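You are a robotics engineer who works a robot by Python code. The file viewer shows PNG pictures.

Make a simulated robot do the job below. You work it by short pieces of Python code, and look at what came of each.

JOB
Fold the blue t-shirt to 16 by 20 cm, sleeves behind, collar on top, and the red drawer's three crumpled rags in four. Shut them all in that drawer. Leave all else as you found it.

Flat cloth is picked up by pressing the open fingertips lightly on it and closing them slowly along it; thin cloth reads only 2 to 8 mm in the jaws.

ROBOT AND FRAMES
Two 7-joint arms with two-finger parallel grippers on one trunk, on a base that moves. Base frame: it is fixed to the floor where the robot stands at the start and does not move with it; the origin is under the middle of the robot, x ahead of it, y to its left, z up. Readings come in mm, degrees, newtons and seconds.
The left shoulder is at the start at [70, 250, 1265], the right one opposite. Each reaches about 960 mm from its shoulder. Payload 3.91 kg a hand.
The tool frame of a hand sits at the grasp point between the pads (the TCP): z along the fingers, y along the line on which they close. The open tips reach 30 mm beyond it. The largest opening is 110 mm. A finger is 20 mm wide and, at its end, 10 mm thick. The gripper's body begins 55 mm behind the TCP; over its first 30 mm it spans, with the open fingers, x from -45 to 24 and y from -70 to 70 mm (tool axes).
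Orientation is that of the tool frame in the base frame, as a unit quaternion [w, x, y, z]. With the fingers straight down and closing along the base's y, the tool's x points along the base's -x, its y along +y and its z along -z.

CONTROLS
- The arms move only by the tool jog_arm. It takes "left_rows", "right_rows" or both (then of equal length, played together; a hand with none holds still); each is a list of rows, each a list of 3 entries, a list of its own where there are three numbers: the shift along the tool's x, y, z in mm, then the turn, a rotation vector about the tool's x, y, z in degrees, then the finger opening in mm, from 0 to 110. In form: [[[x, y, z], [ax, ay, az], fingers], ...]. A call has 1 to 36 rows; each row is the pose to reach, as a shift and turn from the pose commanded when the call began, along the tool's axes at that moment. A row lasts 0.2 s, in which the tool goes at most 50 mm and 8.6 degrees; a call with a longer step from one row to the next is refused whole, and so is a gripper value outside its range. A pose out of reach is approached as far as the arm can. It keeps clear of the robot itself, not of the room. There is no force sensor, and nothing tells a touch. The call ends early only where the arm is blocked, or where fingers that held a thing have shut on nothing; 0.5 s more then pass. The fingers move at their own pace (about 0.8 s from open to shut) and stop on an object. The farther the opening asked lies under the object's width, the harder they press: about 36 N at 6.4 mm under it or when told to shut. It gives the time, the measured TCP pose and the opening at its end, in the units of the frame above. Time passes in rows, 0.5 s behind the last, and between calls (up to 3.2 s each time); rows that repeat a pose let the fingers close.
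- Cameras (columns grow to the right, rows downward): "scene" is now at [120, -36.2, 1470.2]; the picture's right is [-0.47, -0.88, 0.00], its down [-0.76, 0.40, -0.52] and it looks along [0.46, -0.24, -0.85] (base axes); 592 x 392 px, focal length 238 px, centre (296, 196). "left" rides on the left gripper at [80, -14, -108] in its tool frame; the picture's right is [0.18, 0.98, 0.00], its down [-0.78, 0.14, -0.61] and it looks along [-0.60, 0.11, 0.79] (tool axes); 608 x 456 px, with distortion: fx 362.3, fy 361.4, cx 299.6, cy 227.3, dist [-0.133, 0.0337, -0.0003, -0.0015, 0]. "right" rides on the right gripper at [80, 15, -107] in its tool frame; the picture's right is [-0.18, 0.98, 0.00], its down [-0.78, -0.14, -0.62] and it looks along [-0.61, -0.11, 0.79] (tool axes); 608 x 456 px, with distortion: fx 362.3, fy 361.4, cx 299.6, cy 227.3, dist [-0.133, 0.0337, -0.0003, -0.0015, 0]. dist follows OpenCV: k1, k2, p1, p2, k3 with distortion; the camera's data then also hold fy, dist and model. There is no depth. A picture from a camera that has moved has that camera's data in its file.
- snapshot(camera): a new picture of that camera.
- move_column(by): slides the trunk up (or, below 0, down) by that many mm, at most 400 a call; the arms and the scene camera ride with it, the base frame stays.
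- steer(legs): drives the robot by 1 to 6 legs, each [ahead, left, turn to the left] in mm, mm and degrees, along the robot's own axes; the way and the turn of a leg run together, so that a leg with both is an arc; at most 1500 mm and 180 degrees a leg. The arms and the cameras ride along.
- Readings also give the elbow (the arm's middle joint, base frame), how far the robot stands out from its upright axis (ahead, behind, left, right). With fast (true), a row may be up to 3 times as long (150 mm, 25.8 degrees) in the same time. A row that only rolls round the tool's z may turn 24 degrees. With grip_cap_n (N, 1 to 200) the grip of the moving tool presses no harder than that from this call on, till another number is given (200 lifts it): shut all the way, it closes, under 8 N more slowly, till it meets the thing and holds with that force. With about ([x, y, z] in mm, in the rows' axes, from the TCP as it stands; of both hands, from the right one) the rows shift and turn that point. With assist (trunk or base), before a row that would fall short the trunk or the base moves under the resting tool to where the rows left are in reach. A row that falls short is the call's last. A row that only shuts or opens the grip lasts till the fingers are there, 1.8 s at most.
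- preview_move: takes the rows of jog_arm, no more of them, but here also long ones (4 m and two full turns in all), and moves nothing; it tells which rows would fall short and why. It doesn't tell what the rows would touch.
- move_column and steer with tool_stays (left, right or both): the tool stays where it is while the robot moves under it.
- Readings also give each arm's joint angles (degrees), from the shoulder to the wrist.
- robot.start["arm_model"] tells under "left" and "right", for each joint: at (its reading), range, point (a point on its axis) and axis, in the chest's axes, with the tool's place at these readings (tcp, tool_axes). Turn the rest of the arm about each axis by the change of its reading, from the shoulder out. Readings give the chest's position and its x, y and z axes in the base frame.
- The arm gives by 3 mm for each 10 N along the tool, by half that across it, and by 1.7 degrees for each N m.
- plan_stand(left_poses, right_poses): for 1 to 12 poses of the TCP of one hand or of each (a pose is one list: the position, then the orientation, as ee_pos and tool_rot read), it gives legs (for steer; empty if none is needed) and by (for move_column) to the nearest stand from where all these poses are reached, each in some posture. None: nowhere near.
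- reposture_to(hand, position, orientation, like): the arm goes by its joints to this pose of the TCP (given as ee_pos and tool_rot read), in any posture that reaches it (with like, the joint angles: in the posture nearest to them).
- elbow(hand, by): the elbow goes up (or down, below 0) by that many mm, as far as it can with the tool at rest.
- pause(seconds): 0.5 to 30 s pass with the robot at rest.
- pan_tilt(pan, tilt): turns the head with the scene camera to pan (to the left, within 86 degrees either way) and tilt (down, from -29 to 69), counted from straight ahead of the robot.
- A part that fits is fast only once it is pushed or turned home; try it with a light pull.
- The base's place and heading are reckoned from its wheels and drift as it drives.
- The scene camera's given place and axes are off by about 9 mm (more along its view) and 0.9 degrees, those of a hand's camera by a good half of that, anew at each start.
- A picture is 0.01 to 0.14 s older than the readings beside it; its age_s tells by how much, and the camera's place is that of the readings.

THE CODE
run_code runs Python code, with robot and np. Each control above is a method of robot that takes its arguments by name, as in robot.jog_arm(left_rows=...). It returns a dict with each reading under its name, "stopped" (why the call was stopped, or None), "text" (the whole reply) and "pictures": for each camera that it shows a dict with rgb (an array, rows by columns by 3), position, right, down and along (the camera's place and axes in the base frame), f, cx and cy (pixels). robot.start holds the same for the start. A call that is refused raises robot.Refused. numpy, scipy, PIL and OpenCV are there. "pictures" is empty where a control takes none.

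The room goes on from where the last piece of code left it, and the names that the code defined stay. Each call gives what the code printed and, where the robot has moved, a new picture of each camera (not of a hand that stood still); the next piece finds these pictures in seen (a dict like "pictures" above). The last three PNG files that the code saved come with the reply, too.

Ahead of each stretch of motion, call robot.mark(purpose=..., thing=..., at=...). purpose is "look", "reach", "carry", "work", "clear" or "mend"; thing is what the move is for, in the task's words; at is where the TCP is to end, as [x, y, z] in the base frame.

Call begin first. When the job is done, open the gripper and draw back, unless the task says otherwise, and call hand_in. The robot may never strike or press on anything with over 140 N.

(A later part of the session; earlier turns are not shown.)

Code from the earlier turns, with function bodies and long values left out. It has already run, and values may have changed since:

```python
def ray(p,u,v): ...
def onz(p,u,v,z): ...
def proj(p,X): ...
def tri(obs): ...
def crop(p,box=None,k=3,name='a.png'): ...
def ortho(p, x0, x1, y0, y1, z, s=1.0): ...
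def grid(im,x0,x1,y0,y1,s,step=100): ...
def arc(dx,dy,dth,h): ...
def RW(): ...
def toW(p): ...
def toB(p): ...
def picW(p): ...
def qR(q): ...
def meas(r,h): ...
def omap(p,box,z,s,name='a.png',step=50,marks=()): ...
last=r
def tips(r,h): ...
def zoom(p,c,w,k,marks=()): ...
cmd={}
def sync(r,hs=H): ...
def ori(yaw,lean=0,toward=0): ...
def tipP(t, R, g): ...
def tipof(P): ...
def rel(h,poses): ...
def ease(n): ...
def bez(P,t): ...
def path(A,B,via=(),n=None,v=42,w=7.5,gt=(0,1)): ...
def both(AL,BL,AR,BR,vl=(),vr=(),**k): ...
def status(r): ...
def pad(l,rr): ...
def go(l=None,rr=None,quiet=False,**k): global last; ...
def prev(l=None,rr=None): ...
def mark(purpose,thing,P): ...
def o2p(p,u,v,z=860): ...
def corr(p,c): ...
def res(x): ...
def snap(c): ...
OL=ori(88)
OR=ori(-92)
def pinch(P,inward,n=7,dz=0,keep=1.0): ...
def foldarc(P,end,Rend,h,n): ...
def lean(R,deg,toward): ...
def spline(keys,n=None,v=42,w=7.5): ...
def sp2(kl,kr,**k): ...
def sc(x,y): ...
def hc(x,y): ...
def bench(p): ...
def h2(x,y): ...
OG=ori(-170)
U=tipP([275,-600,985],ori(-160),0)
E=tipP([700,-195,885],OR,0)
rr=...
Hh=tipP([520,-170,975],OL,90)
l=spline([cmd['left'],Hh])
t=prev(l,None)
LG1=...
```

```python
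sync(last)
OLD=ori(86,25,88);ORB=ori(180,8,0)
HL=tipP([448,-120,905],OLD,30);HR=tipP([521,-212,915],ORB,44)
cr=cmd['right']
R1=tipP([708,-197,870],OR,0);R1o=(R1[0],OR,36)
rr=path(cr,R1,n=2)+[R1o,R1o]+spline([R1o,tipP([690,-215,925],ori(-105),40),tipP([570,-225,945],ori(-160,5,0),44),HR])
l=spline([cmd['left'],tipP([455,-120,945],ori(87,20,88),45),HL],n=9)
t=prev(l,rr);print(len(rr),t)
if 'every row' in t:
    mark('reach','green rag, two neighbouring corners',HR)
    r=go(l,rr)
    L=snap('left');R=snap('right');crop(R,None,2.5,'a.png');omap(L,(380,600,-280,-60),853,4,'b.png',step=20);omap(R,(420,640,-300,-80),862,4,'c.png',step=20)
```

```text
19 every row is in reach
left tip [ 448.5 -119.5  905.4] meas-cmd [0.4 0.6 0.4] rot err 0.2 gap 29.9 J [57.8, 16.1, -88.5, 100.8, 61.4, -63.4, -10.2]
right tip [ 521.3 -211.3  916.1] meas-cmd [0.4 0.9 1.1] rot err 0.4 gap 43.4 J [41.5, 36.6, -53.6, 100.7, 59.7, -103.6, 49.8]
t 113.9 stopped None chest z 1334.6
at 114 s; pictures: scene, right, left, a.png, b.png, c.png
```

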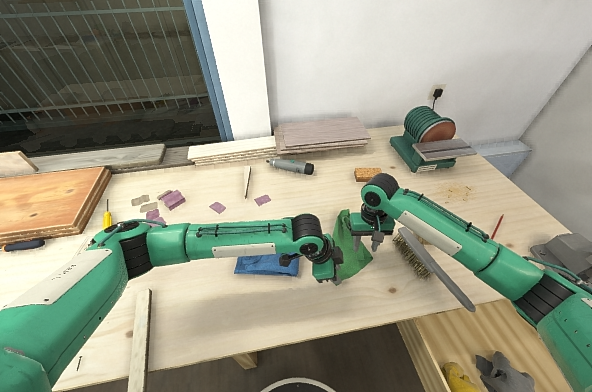

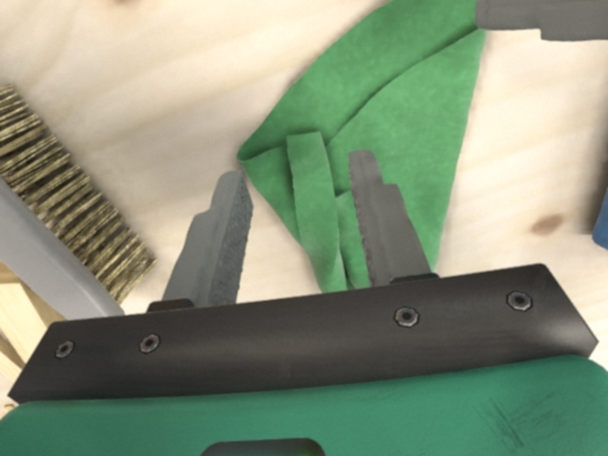

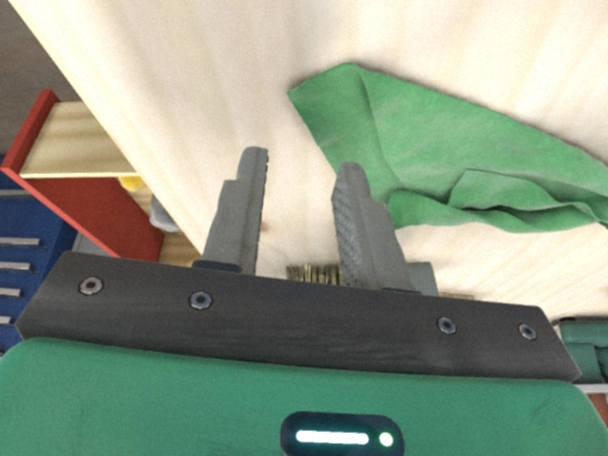

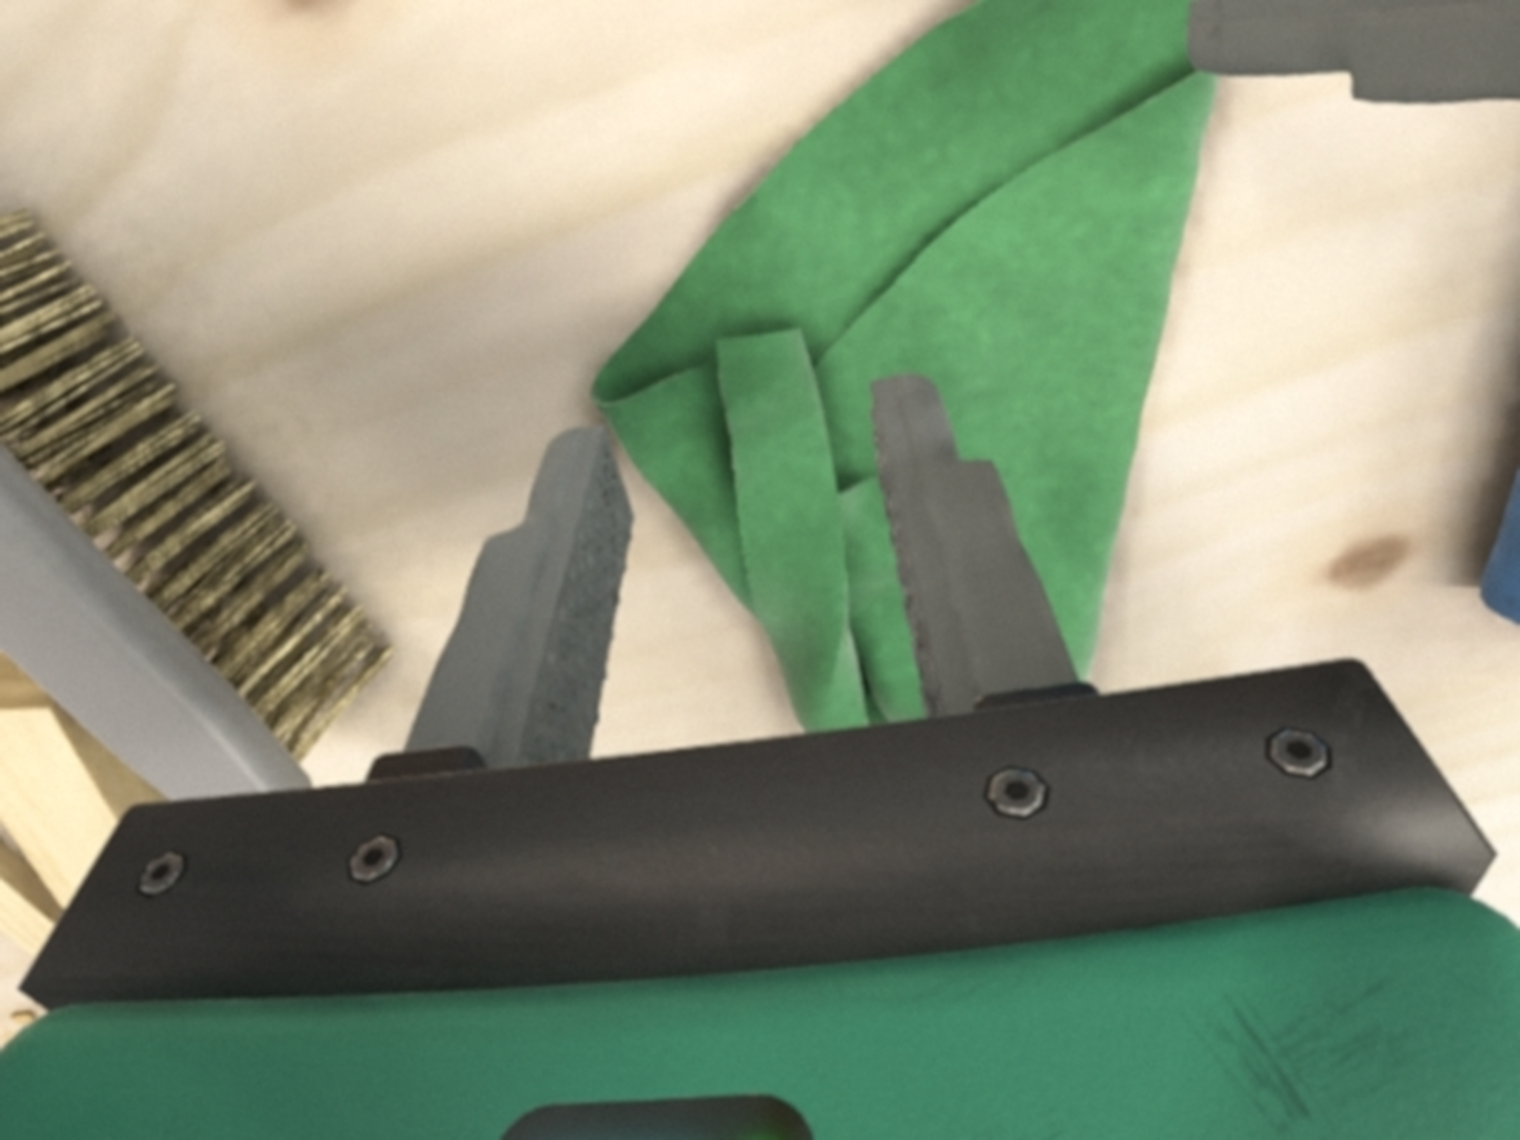

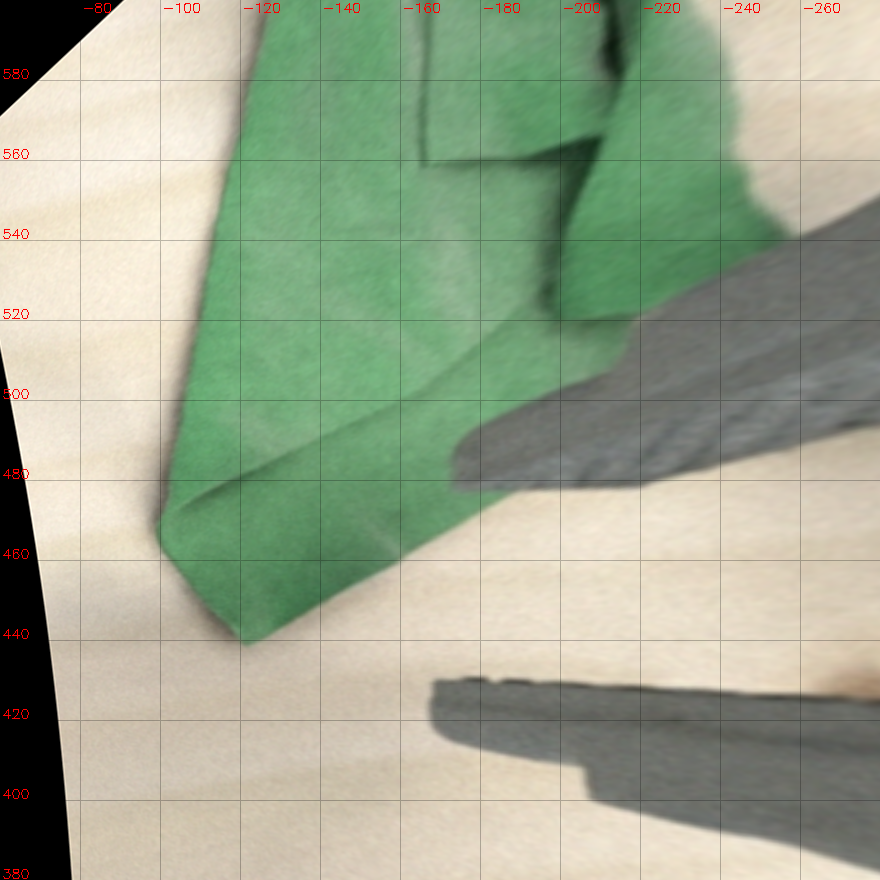

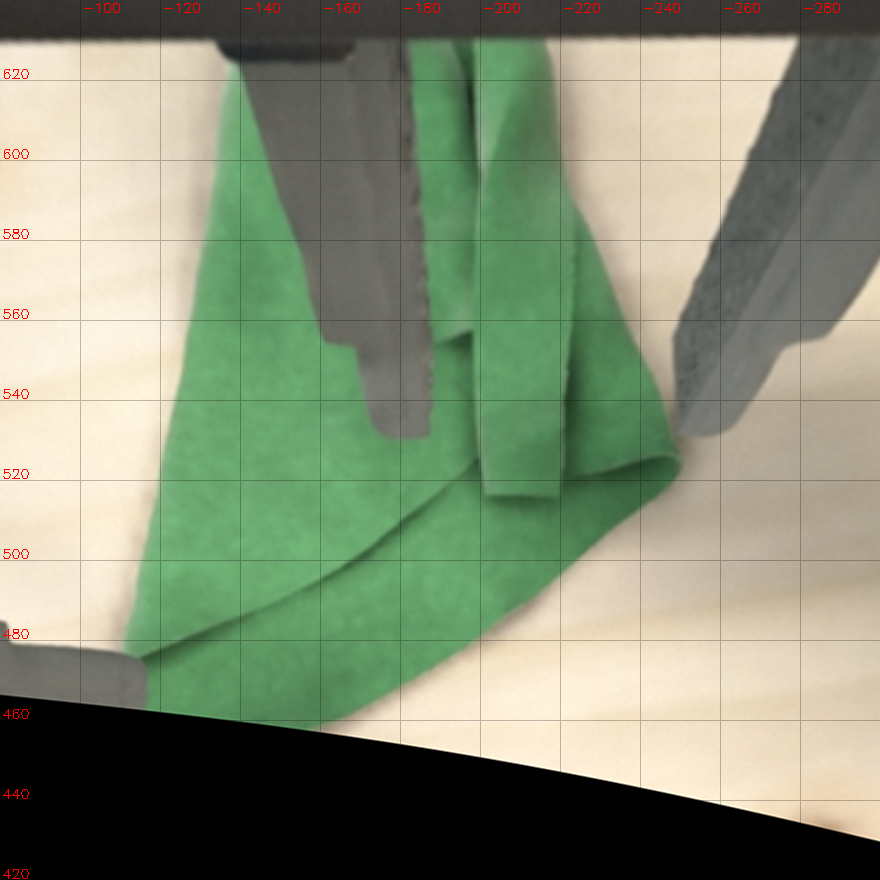

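```python
k=2.5
print('B',tri([(LG1,692/k,398/k),(R,717/k,340/k)]))
print('fold end',tri([(LG1,705/k,324/k),(R,801/k,329/k),(L,391,192)]))
print('side fold',tri([(LG1,724/k,473/k),(R,594/k,392/k)]))
print('C',tri([(LG1,857/k,227/k),(L,465,169)]))
print('D',onz(L,287,93,852),onz(L,287,93,855))
```

```text
B (array([ 513.2, -217.9,  868.6]), [1.5, 1.5])
fold end (array([ 516.6, -199.4,  855.6]), [3.6, 2.4, 1.8])
side fold (array([ 526.2, -251.9,  851.7]), [0.5, 0.5])
C (array([ 552.9, -161.5,  858. ]), [1.9, 1.9])
D [ 439.2 -123.1  852. ] [ 439.3 -120.4  855. ]
at 114 s; pictures: none, as the robot has not moved
```

```python
sync(last)
GL=tipP([457,-132,853],OLD,26);GR=tipP([524,-212,858.5],ORB,34)
AL=tipP(tipof(GL)+[0,0,12],OLD,26);AR=tipP(tipof(GR)+[0,0,20],ORB,34)
l,rr=both(cmd['left'],AL,cmd['right'],AR,n=3);l2,r2=both(AL,GL,AR,GR,n=2)
mark('reach','green rag, two neighbouring corners',GR)
r=go(l+l2,rr+r2)
mark('work','green rag, pinch two corners',GR)
r=go(pinch(GL,[1,0],n=6),pinch(GR,[0,1],n=6,keep=0.8))
crop(snap('left'),(160,40,480,300),3,'a.png');crop(snap('right'),(140,40,460,300),3,'b.png')
```

```text
left tip [ 456.4 -132.7  857.3] meas-cmd [-0.3 -0.6  4.2] rot err 0.6 gap 24.1 J [55.0, 13.3, -90.4, 92.9, 60.9, -58.9, -14.3]
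right tip [ 523.2 -211.9  857.4] meas-cmd [-0.7  0.2 -1.1] rot err 0.3 gap 34.3 J [38.4, 35.1, -55.7, 94.8, 55.8, -97.5, 46.7]
t 115.5 stopped None chest z 1335.2
left tip [ 466.9 -132.8  857.3] meas-cmd [-1.2 -0.7  4.2] rot err 0.8 gap 2.4 J [55.4, 13.0, -89.9, 91.1, 62.5, -58.8, -16.2]
right tip [ 523.2 -199.4  858.7] meas-cmd [-0.9  0.2  0.2] rot err 0.4 gap 1.9 J [38.5, 33.9, -55.9, 94.9, 55.3, -97.7, 47.9]
t 117.0 stopped None chest z 1335.1
at 117 s; pictures: scene, right, left, a.png, b.png
```

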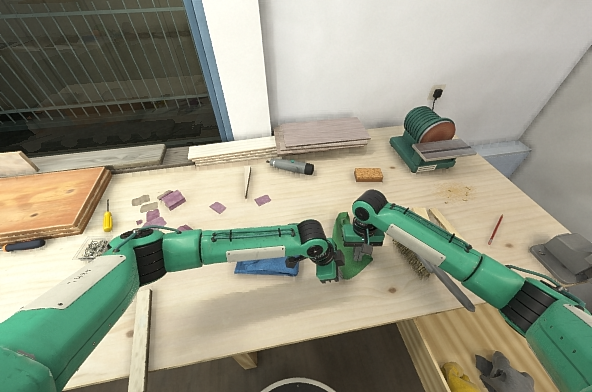

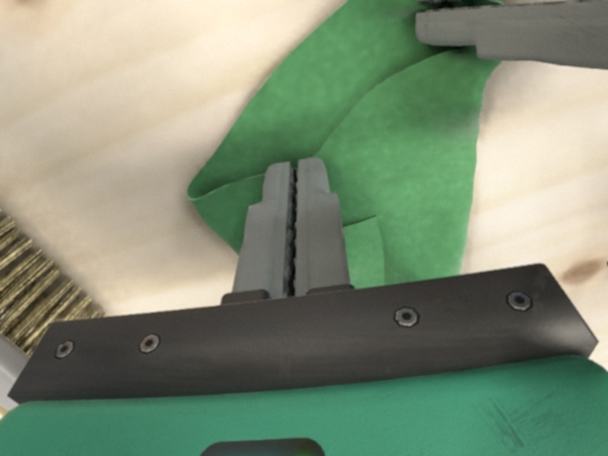

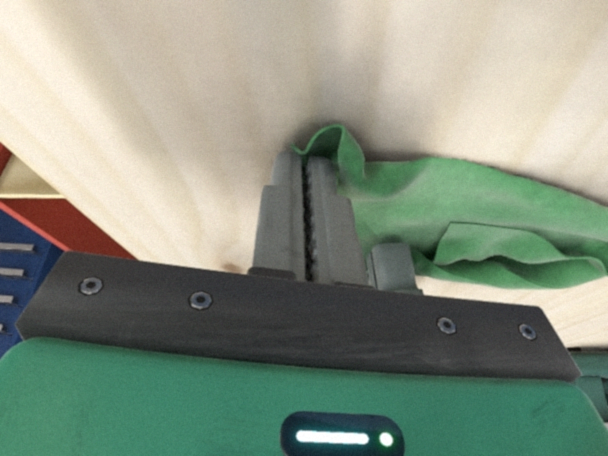

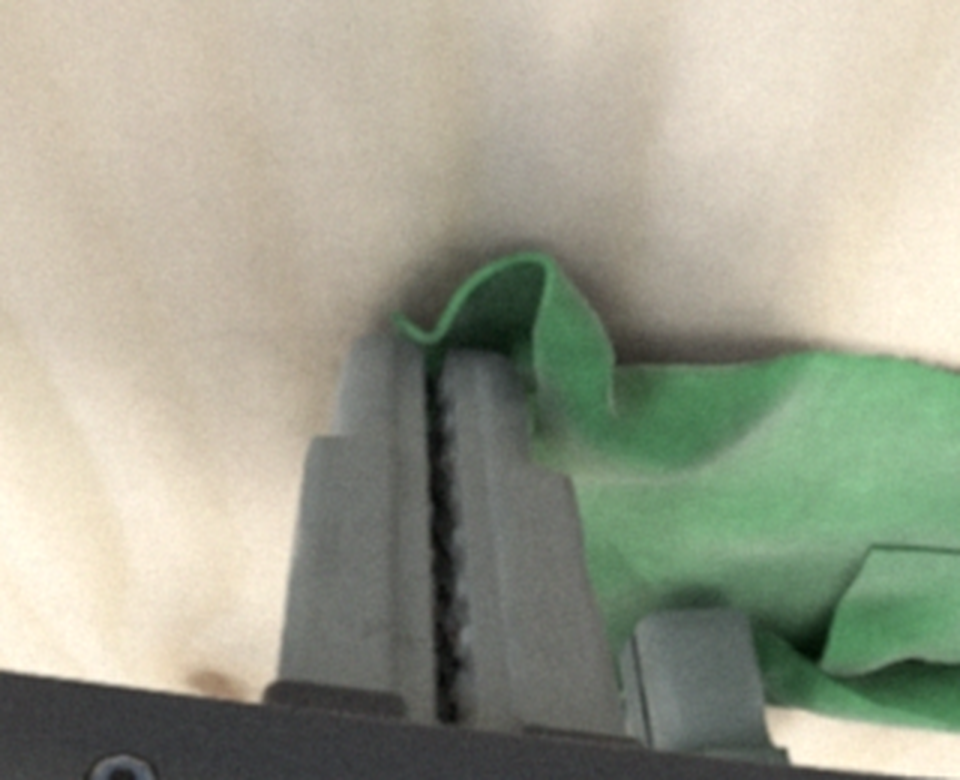

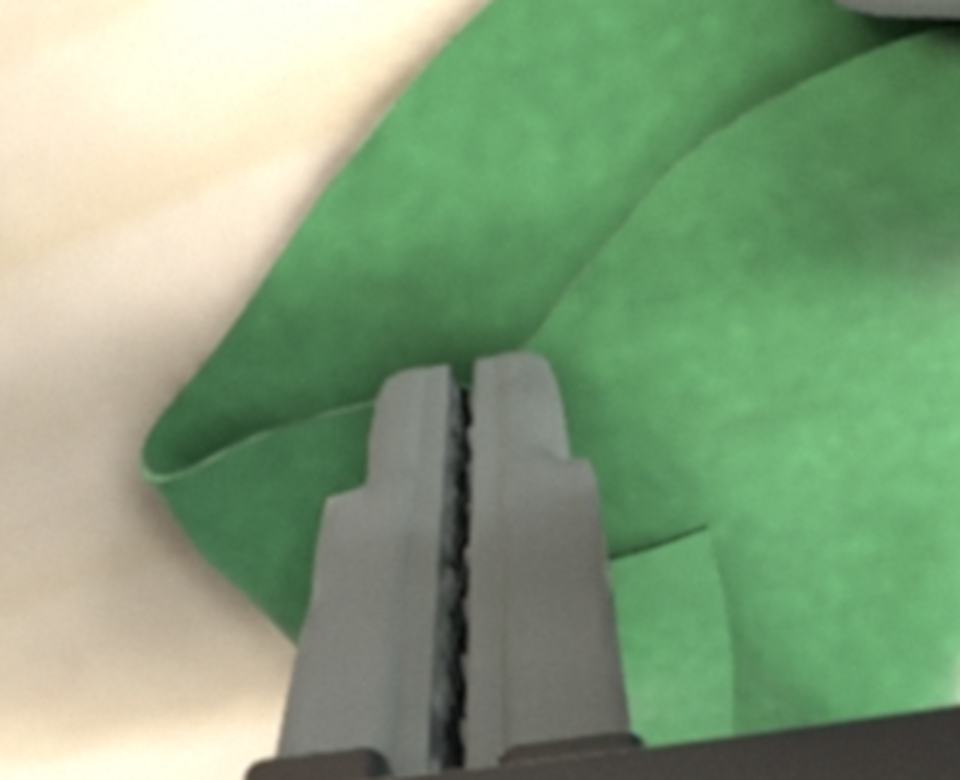

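```python
UL=tipP([450,-82,1095],ori(60,25,120),0);UR=tipP([450,-268,1095],ori(190,22,-130),0)
l,rr=sp2([cmd['left'],tipP([462,-105,920],ori(78,25,95),0),UL],[cmd['right'],tipP([500,-255,925],ori(183,8,-70),0),UR],v=30)
t=prev(l,rr);print(len(l),t)
if 'every row' in t:
    mark('work','green rag, lift and spread',UR)
    r=go(l,rr)
    S=snap('scene');crop(S,(270,170,450,330),7,'a.png')
```

```text
11 every row is in reach
left tip [ 450.6  -82.1 1095.1] meas-cmd [ 0.7 -0.1  0.1] rot err 0.3 gap 2.2 J [78.1, 19.8, -84.7, 120.3, 64.9, -77.2, -20.0]
right tip [ 449.  -268.  1094.3] meas-cmd [-1.  -0.1 -0.7] rot err 0.2 gap 1.9 J [33.1, 66.2, -31.6, 134.3, 75.9, -84.2, 45.4]
t 119.7 stopped None chest z 1334.1
at 120 s; pictures: scene, right, left, a.png
```

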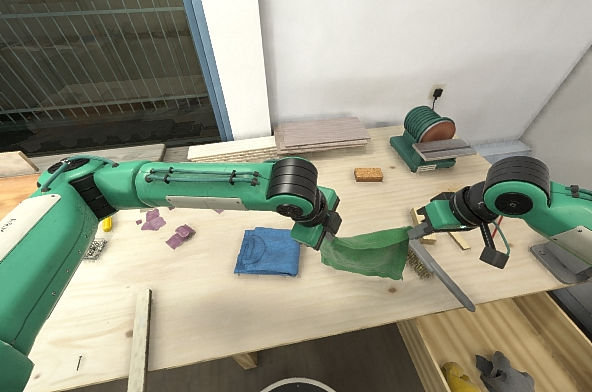

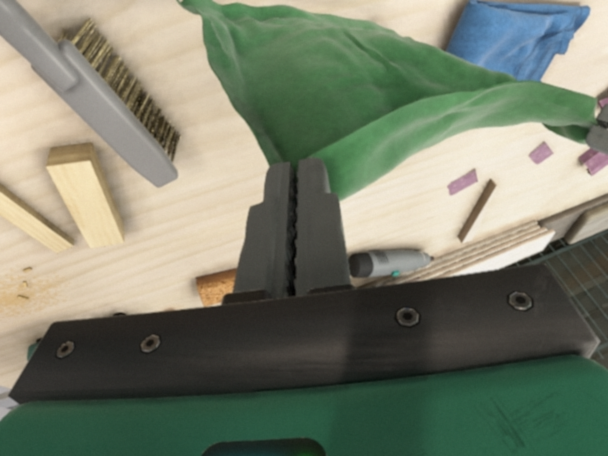

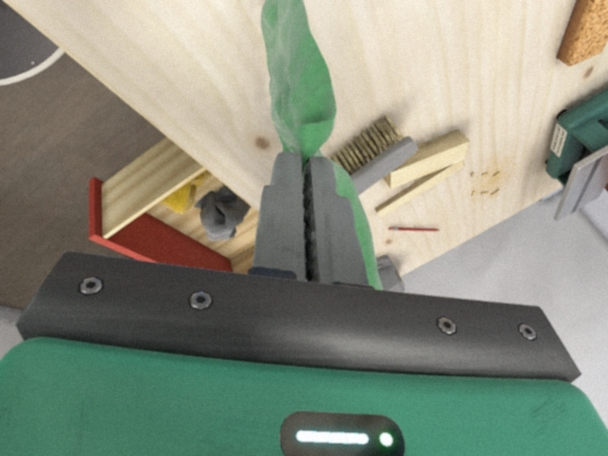

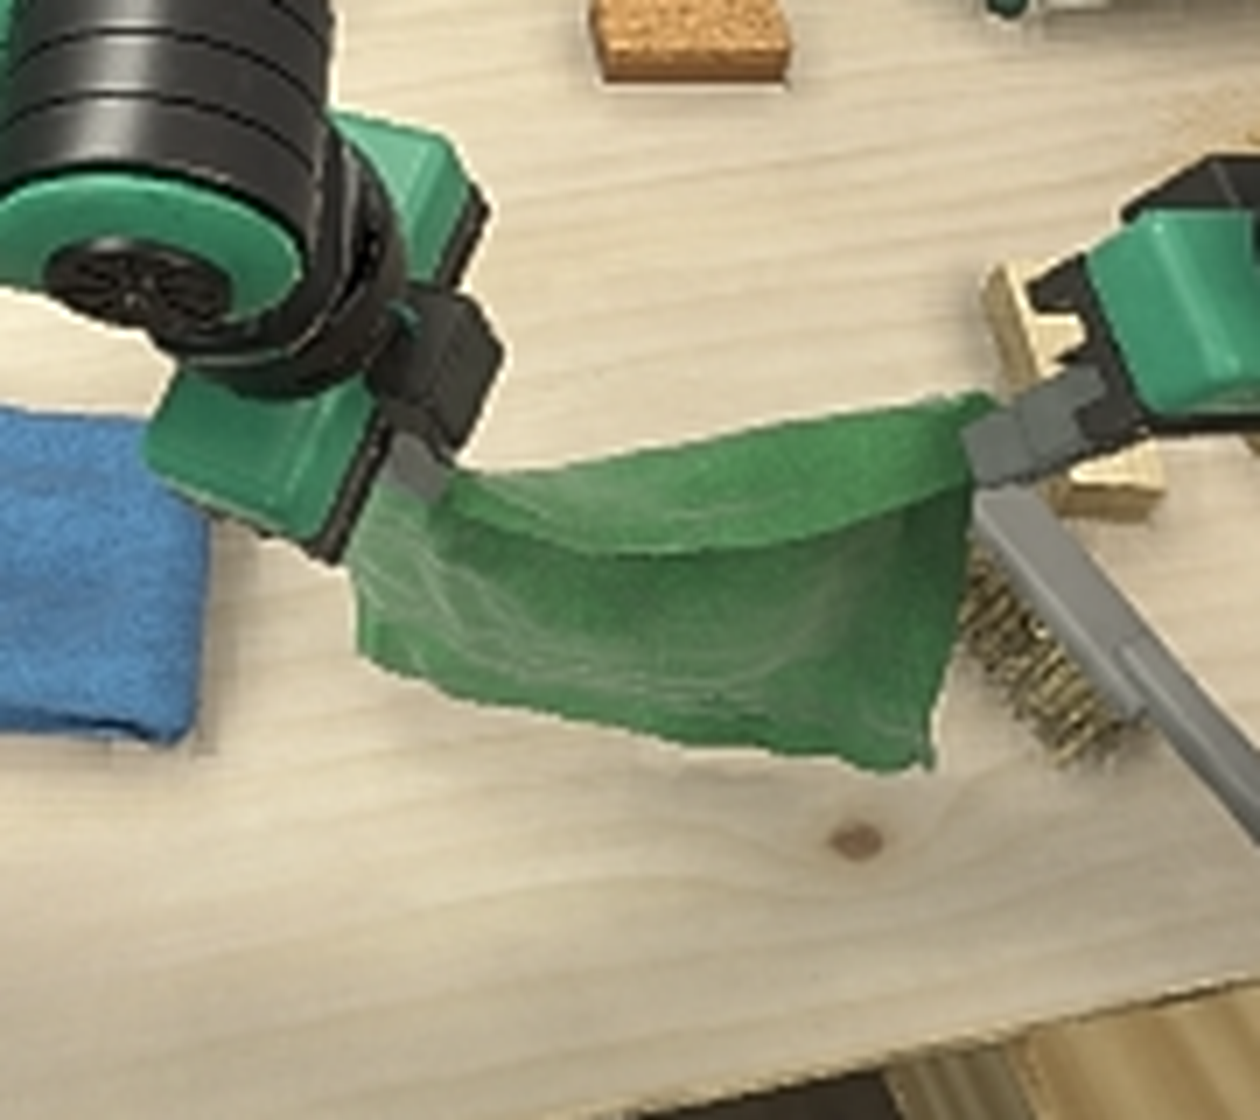

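```python
print(onz(S,270+933/7,170+772/7,870),onz(S,270+360/7,170+655/7,870))
EL=tipP([590,-77,950],ori(55,12,90),0);ER=tipP([590,-272,950],ori(185,12,-90),0)
l,rr=sp2([cmd['left'],tipP([470,-78,1060],ori(58,22,115),0),tipP([535,-77,995],ori(56,16,100),0),EL],[cmd['right'],tipP([470,-272,1060],ori(188,20,-120),0),tipP([535,-272,995],ori(186,15,-100),0),ER],v=24)
t=prev(l,rr);print(len(l),t)
if 'every row' in t:
    mark('work','green rag, lay the lower half down',ER)
    r=go(l,rr)
    S=snap('scene');omap(S,(380,700,-360,0),853,3.5,'a.png',step=20)
```

```text
[ 444.  -318.3  870. ] [500.2 -82.  870. ]
11 every row is in reach
left tip [589.8 -77.9 949.2] meas-cmd [-0.  -0.8 -0.8] rot err 0.2 gap 2.2 J [71.9, 11.3, -89.8, 80.6, 77.3, -72.4, -55.7]
right tip [ 589.5 -272.8  949.1] meas-cmd [-0.5 -0.8 -0.9] rot err 0.4 gap 1.9 J [42.1, 44.0, -45.9, 95.2, 67.8, -91.1, 31.9]
t 125.6 stopped None chest z 1335.1
at 126 s; pictures: scene, right, left, a.png
```

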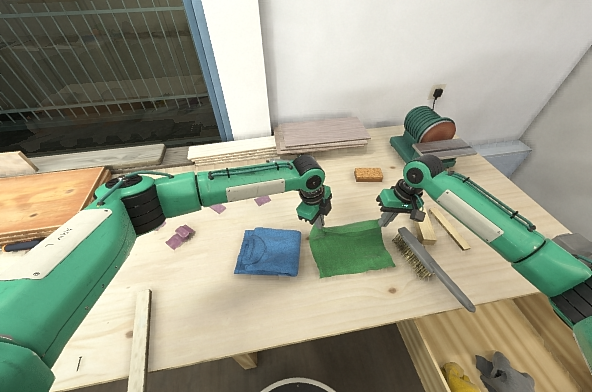

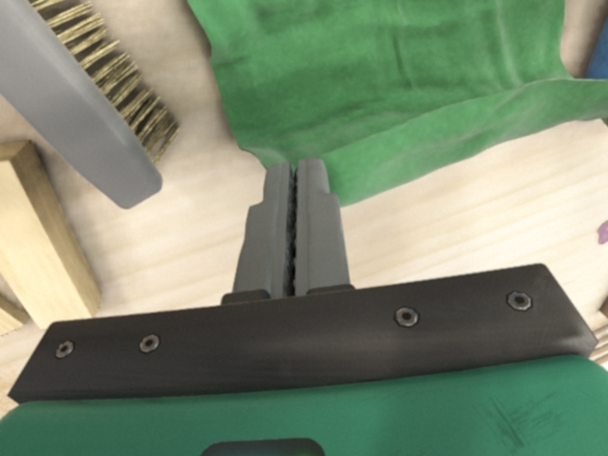

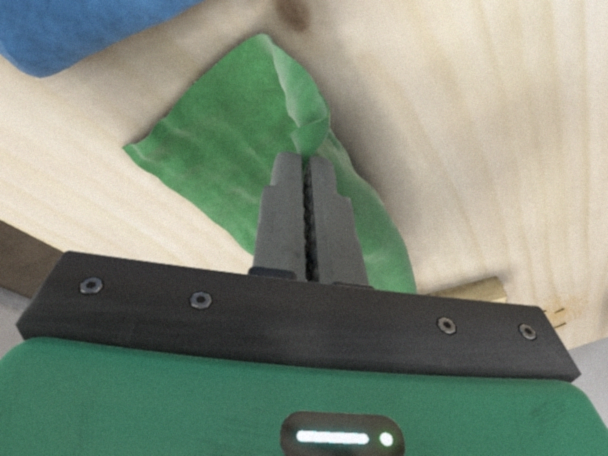

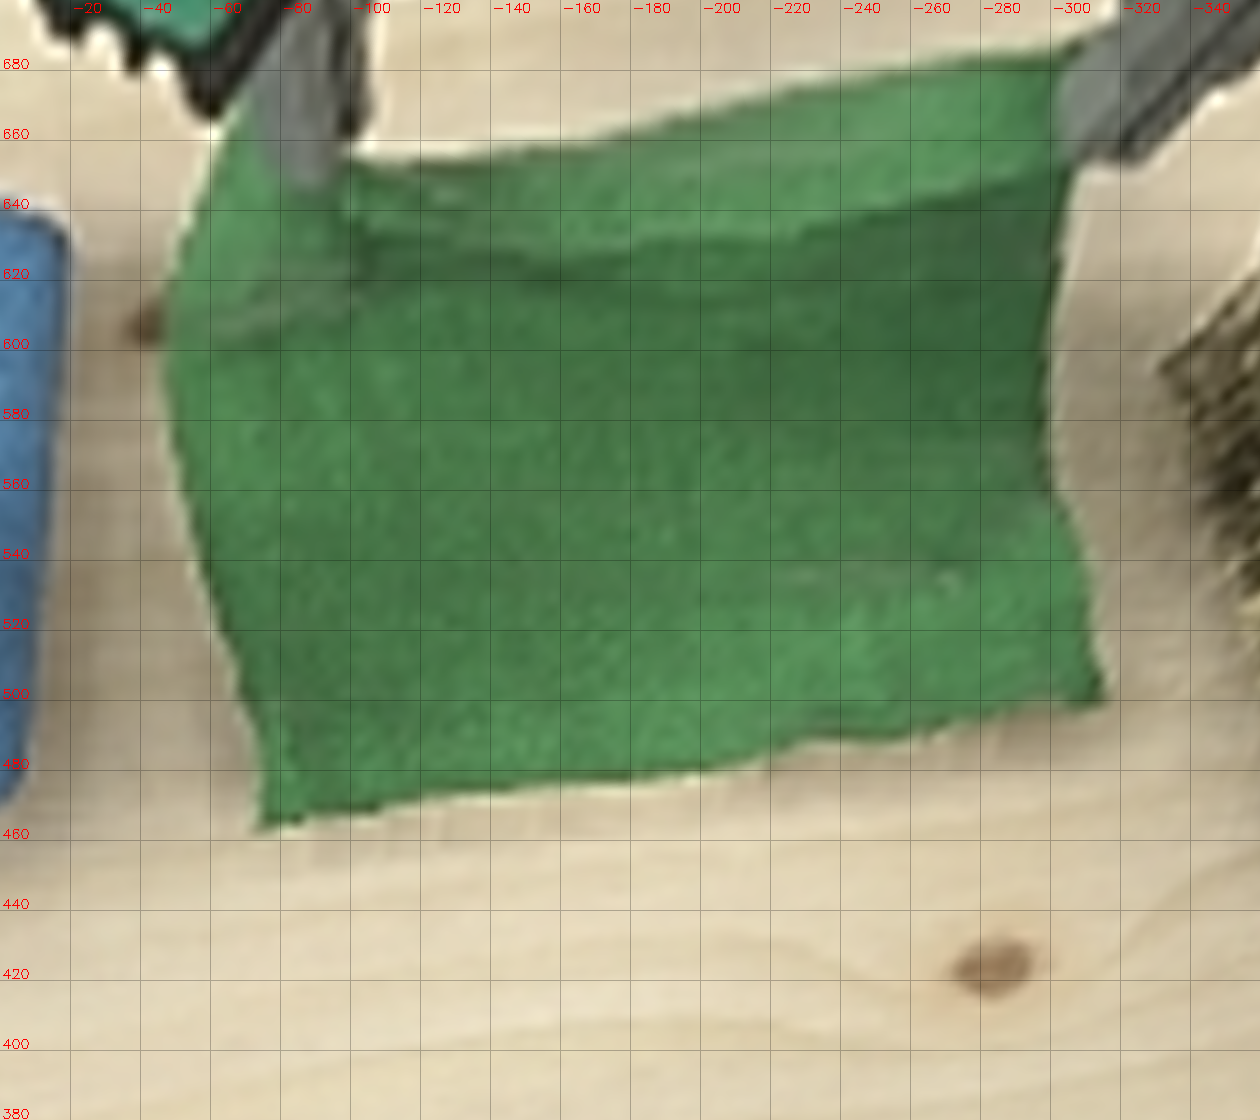

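```python
EL=tipP([485,-94,864],ori(54,15,60),0);ER=tipP([503,-290,864],ori(187,28,-83),0)
l,rr=both(cmd['left'],EL,cmd['right'],ER,vl=[[560,-82,945],[505,-92,895]],vr=[[595,-278,945],[525,-288,895]],n=9)
t=prev(l,rr);print(len(l),t)
if 'every row' in t:
    mark('work','green rag, fold in half',ER)
    r=go(l,rr)
    S=snap('scene');L=snap('left');R=snap('right');box=(400,700,-360,0)
    omap(S,box,854,3.5,'a.png',step=20);omap(L,box,853,3.5,'b.png',step=20);omap(R,box,853,3.5,'c.png',step=20)
```

```text
9 every row is in reach
left tip [484.3 -93.4 863.1] meas-cmd [-0.6  0.4 -0.9] rot err 0.4 gap 2.2 J [63.2, 11.1, -94.4, 86.1, 74.7, -68.6, -50.5]
right tip [ 502.6 -290.2  863.7] meas-cmd [-0.4 -0.4 -0.4] rot err 0.6 gap 1.9 J [23.2, 51.6, -39.5, 96.8, 80.8, -75.2, 17.9]
t 128.0 stopped None chest z 1334.6
at 128 s; pictures: scene, right, left, a.png, b.png, c.png
```

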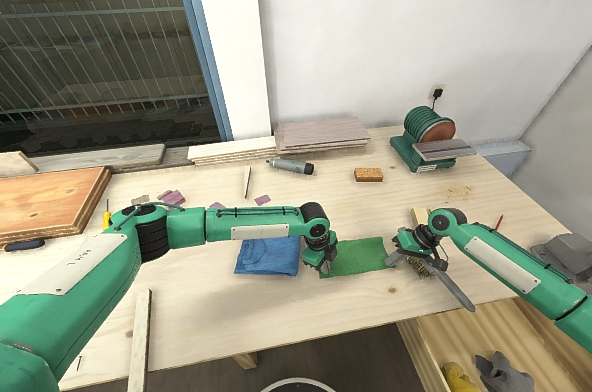

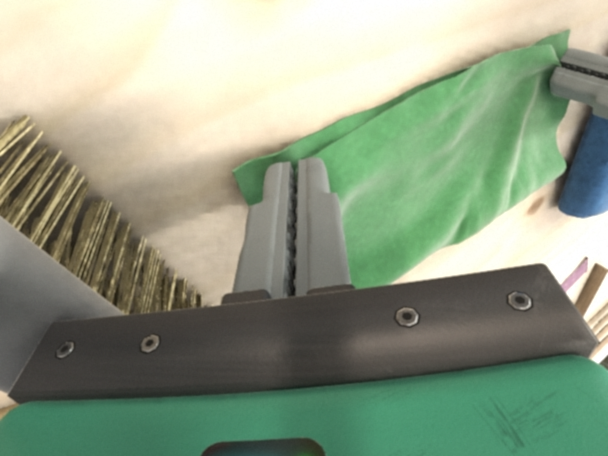

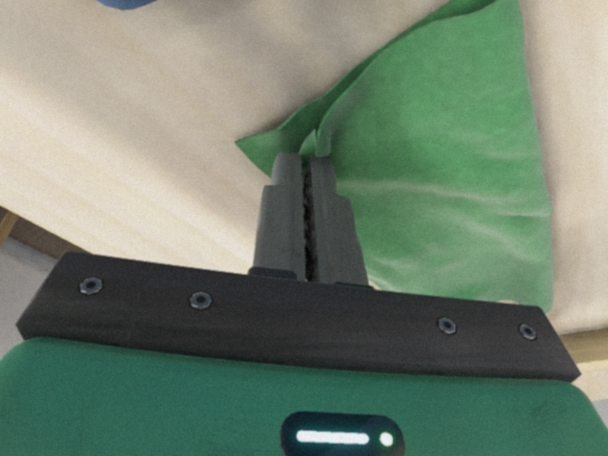

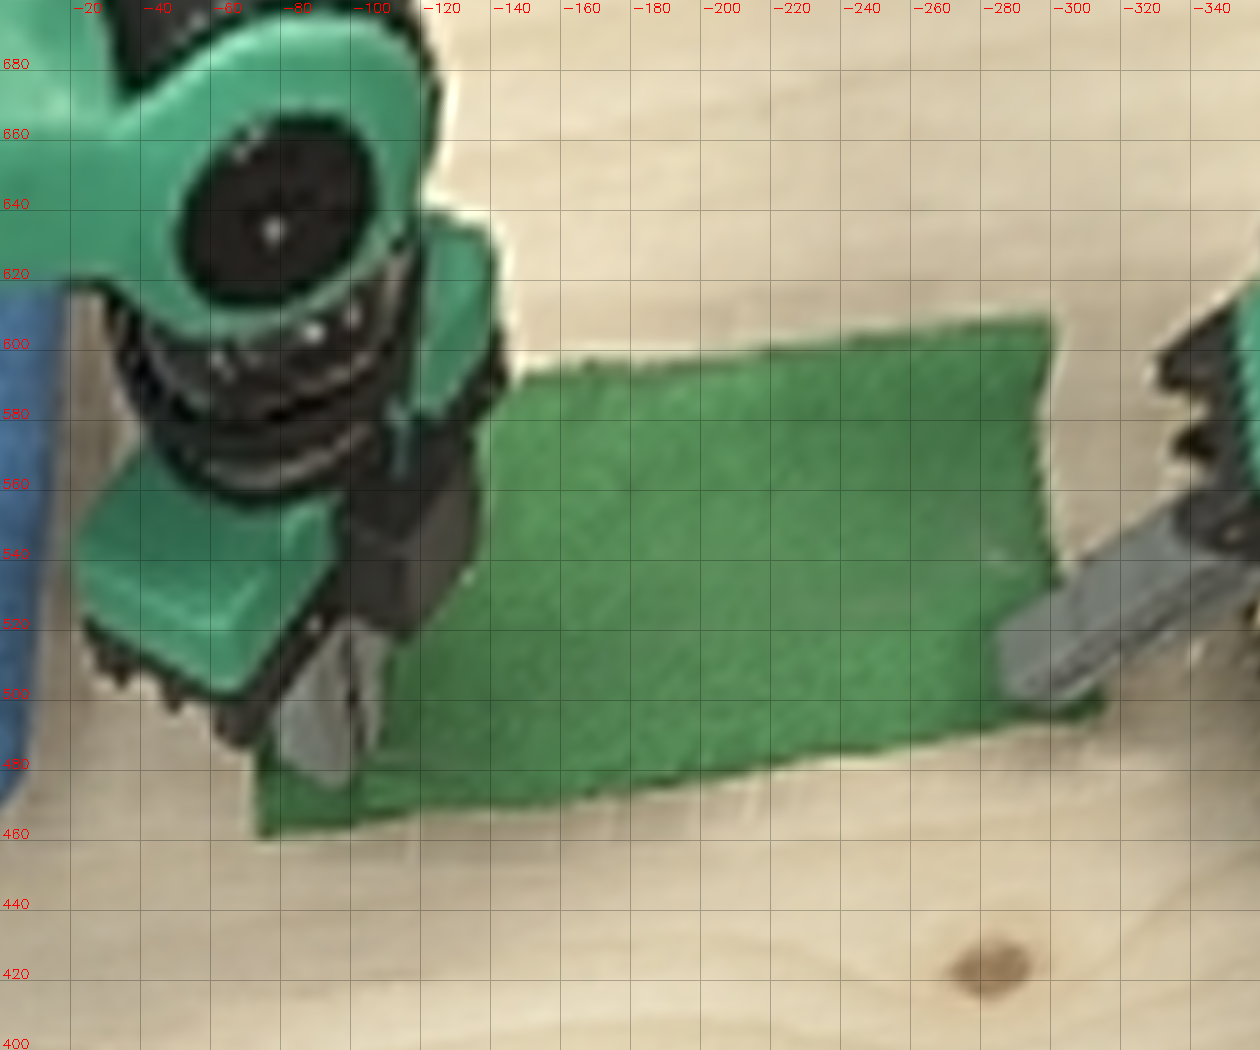

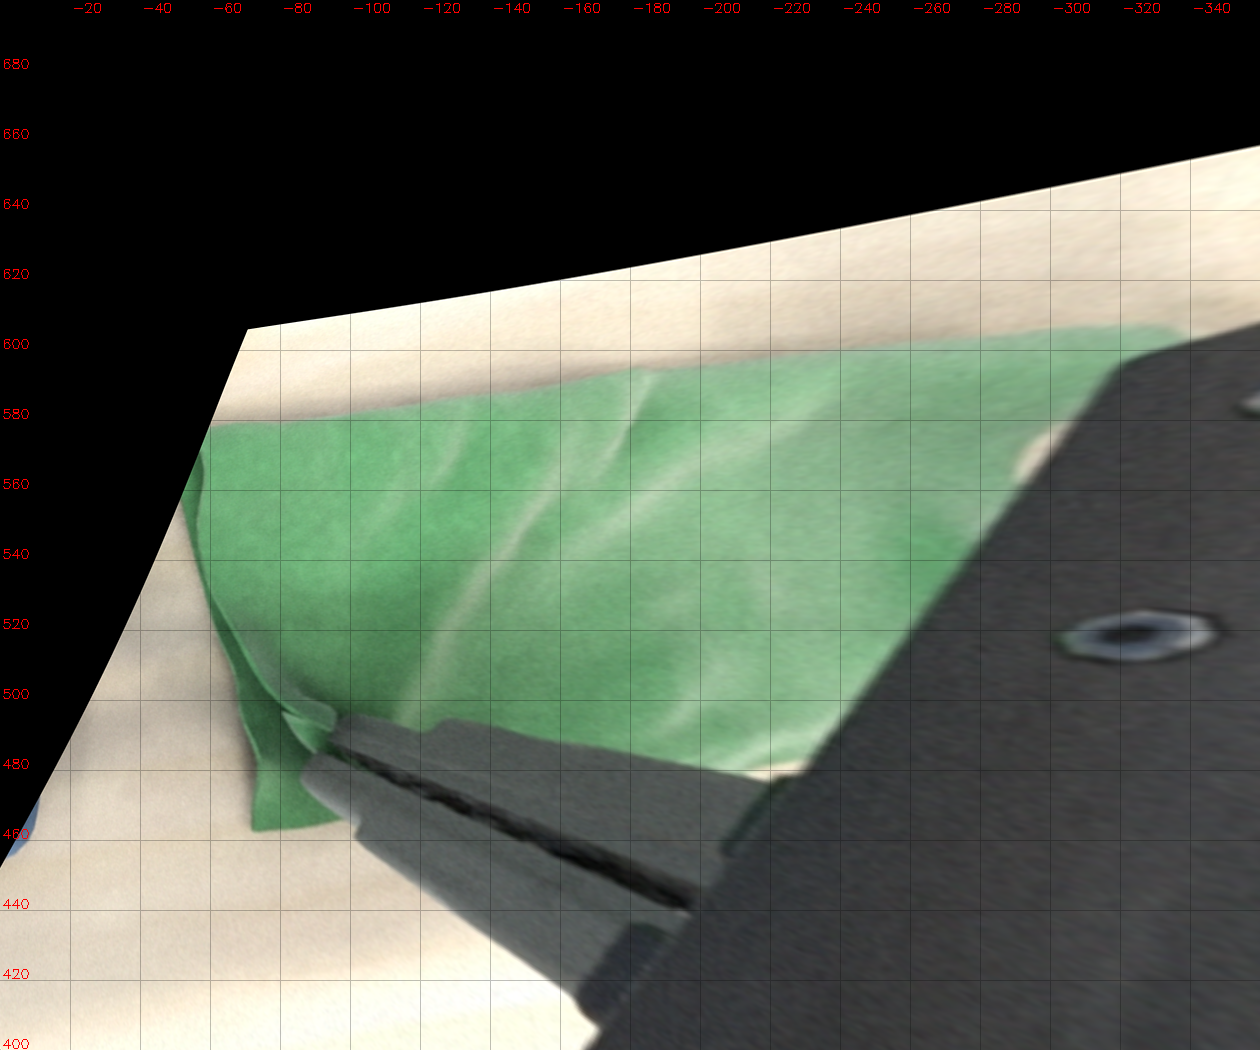

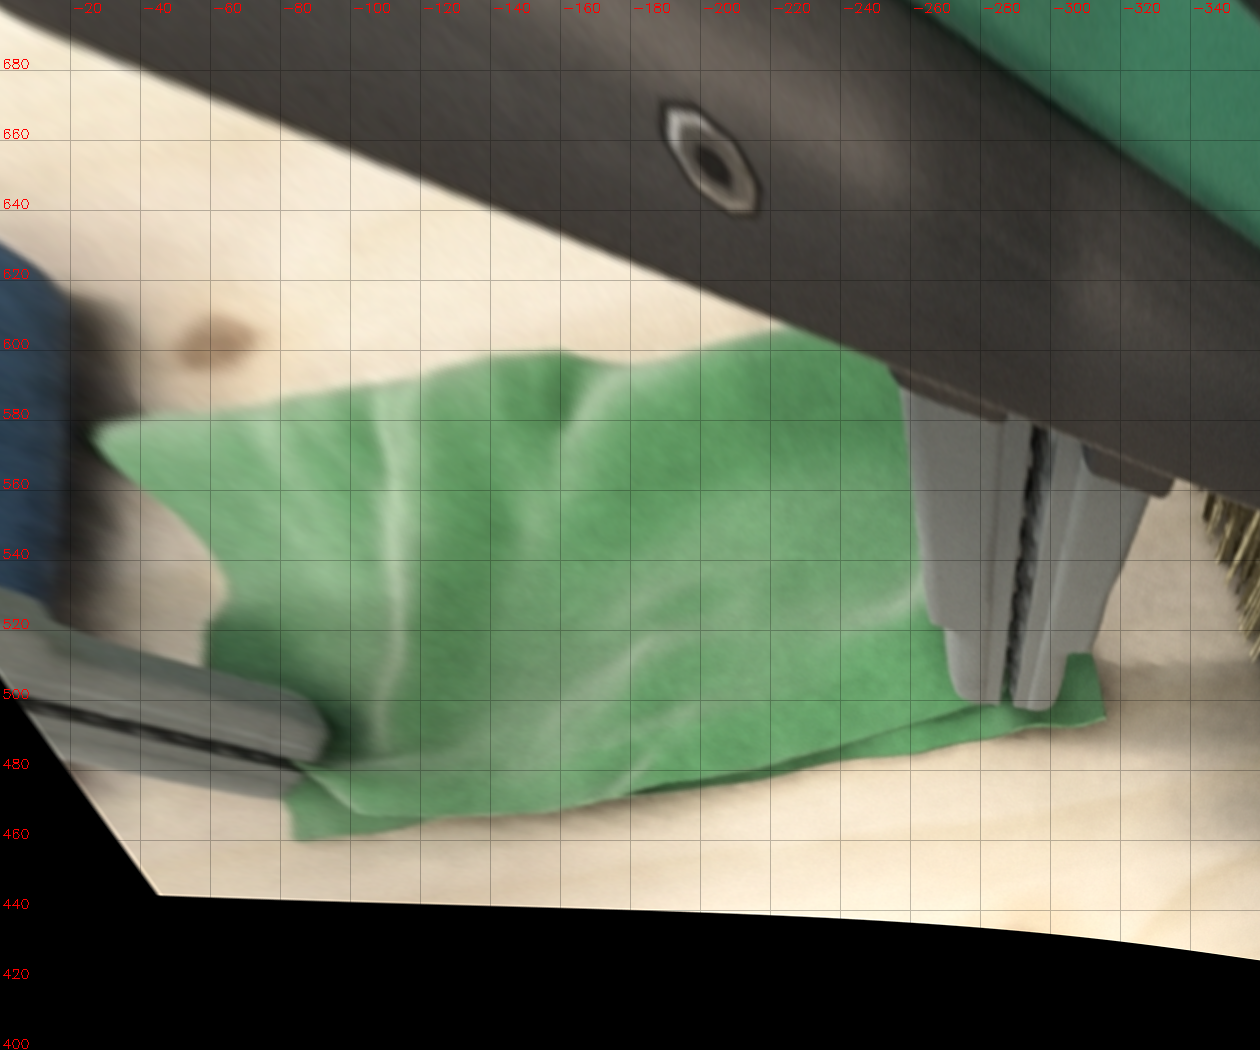

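```python
cl,cr=cmd['left'],cmd['right']
A2=tipP(tipof(cl)+[-4,3,1],cl[1],32);B2=tipP(tipof(cr)+[-1,-4,7],cr[1],26)
l2,r2=both(cl,A2,cr,B2,n=3)
A3=tipP([520,-95,950],ori(25),30);B3=tipP([495,-305,935],ori(187,22,187),30)
l3,r3=sp2([A2,tipP(tipof(A2)+[-6,5,30],cl[1],32),A3],[B2,tipP(tipof(B2)+[-2,-22,22],cr[1],26),B3])
mark('clear','green rag',B3)
r=go(l2+l3,r2+r3)
S=snap('scene');L=snap('left');R=snap('right');box=(400,700,-360,0)
omap(S,box,854,3.5,'a.png',step=20)
```

```text
left tip [520.  -95.4 949.8] meas-cmd [ 0.3 -0.5 -0.2] rot err 0.5 gap 31.6 J [75.8, 5.2, -97.0, 86.2, 76.5, -81.0, -72.1]
right tip [ 494.9 -305.4  934.5] meas-cmd [-0.2 -0.4 -0.5] rot err 0.3 gap 28.6 J [20.6, 58.8, -42.0, 123.8, 40.7, -76.2, 44.7]
t 130.5 stopped None chest z 1334.9
at 130 s; pictures: scene, right, left, a.png
```

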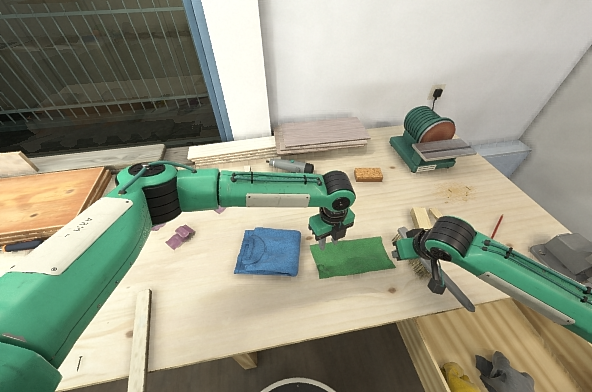

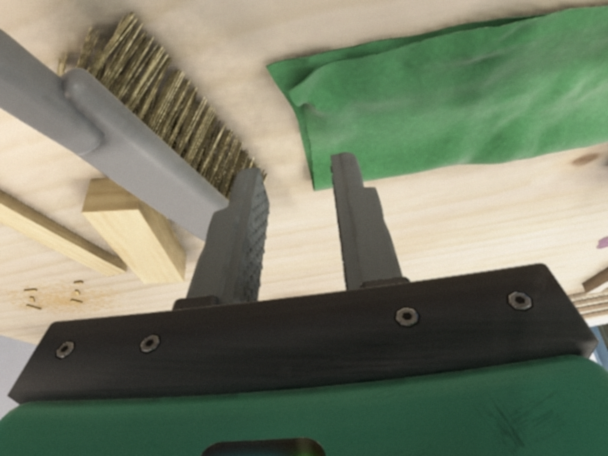

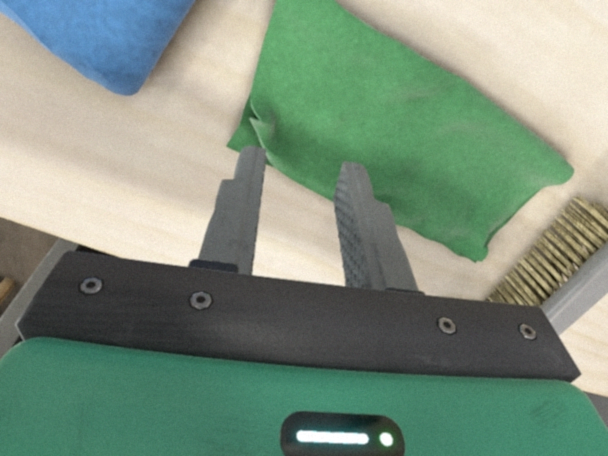

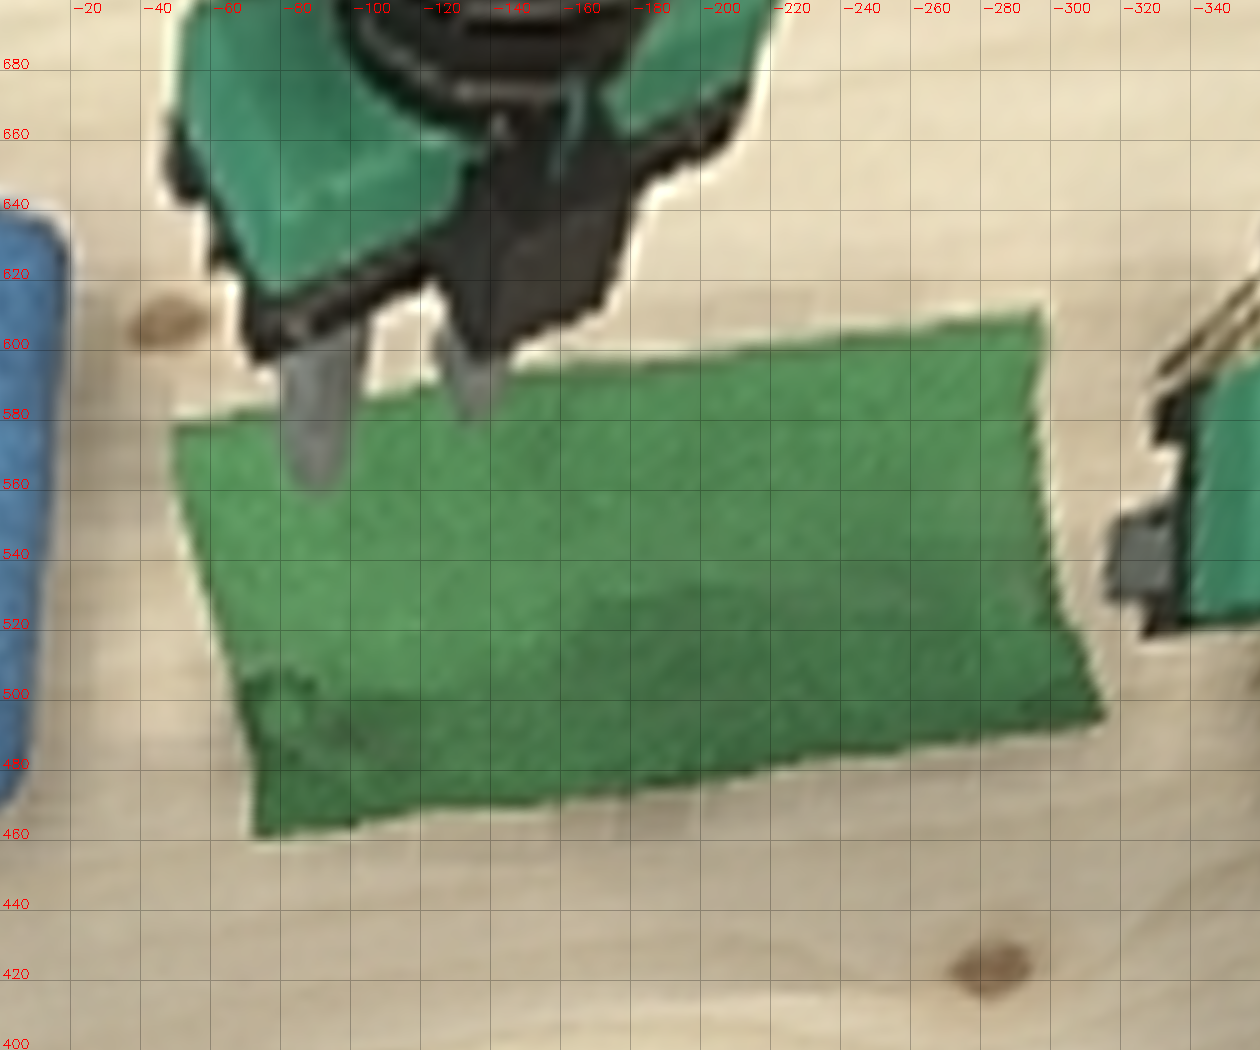

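```python
crop(L,(200,70,330,200),8,'a.png');crop(R,(250,40,380,200),7,'b.png');omap(R,(440,640,-340,-160),854,5,'c.png',step=20)
```

```text
at 130 s; pictures: a.png, b.png, c.png
```

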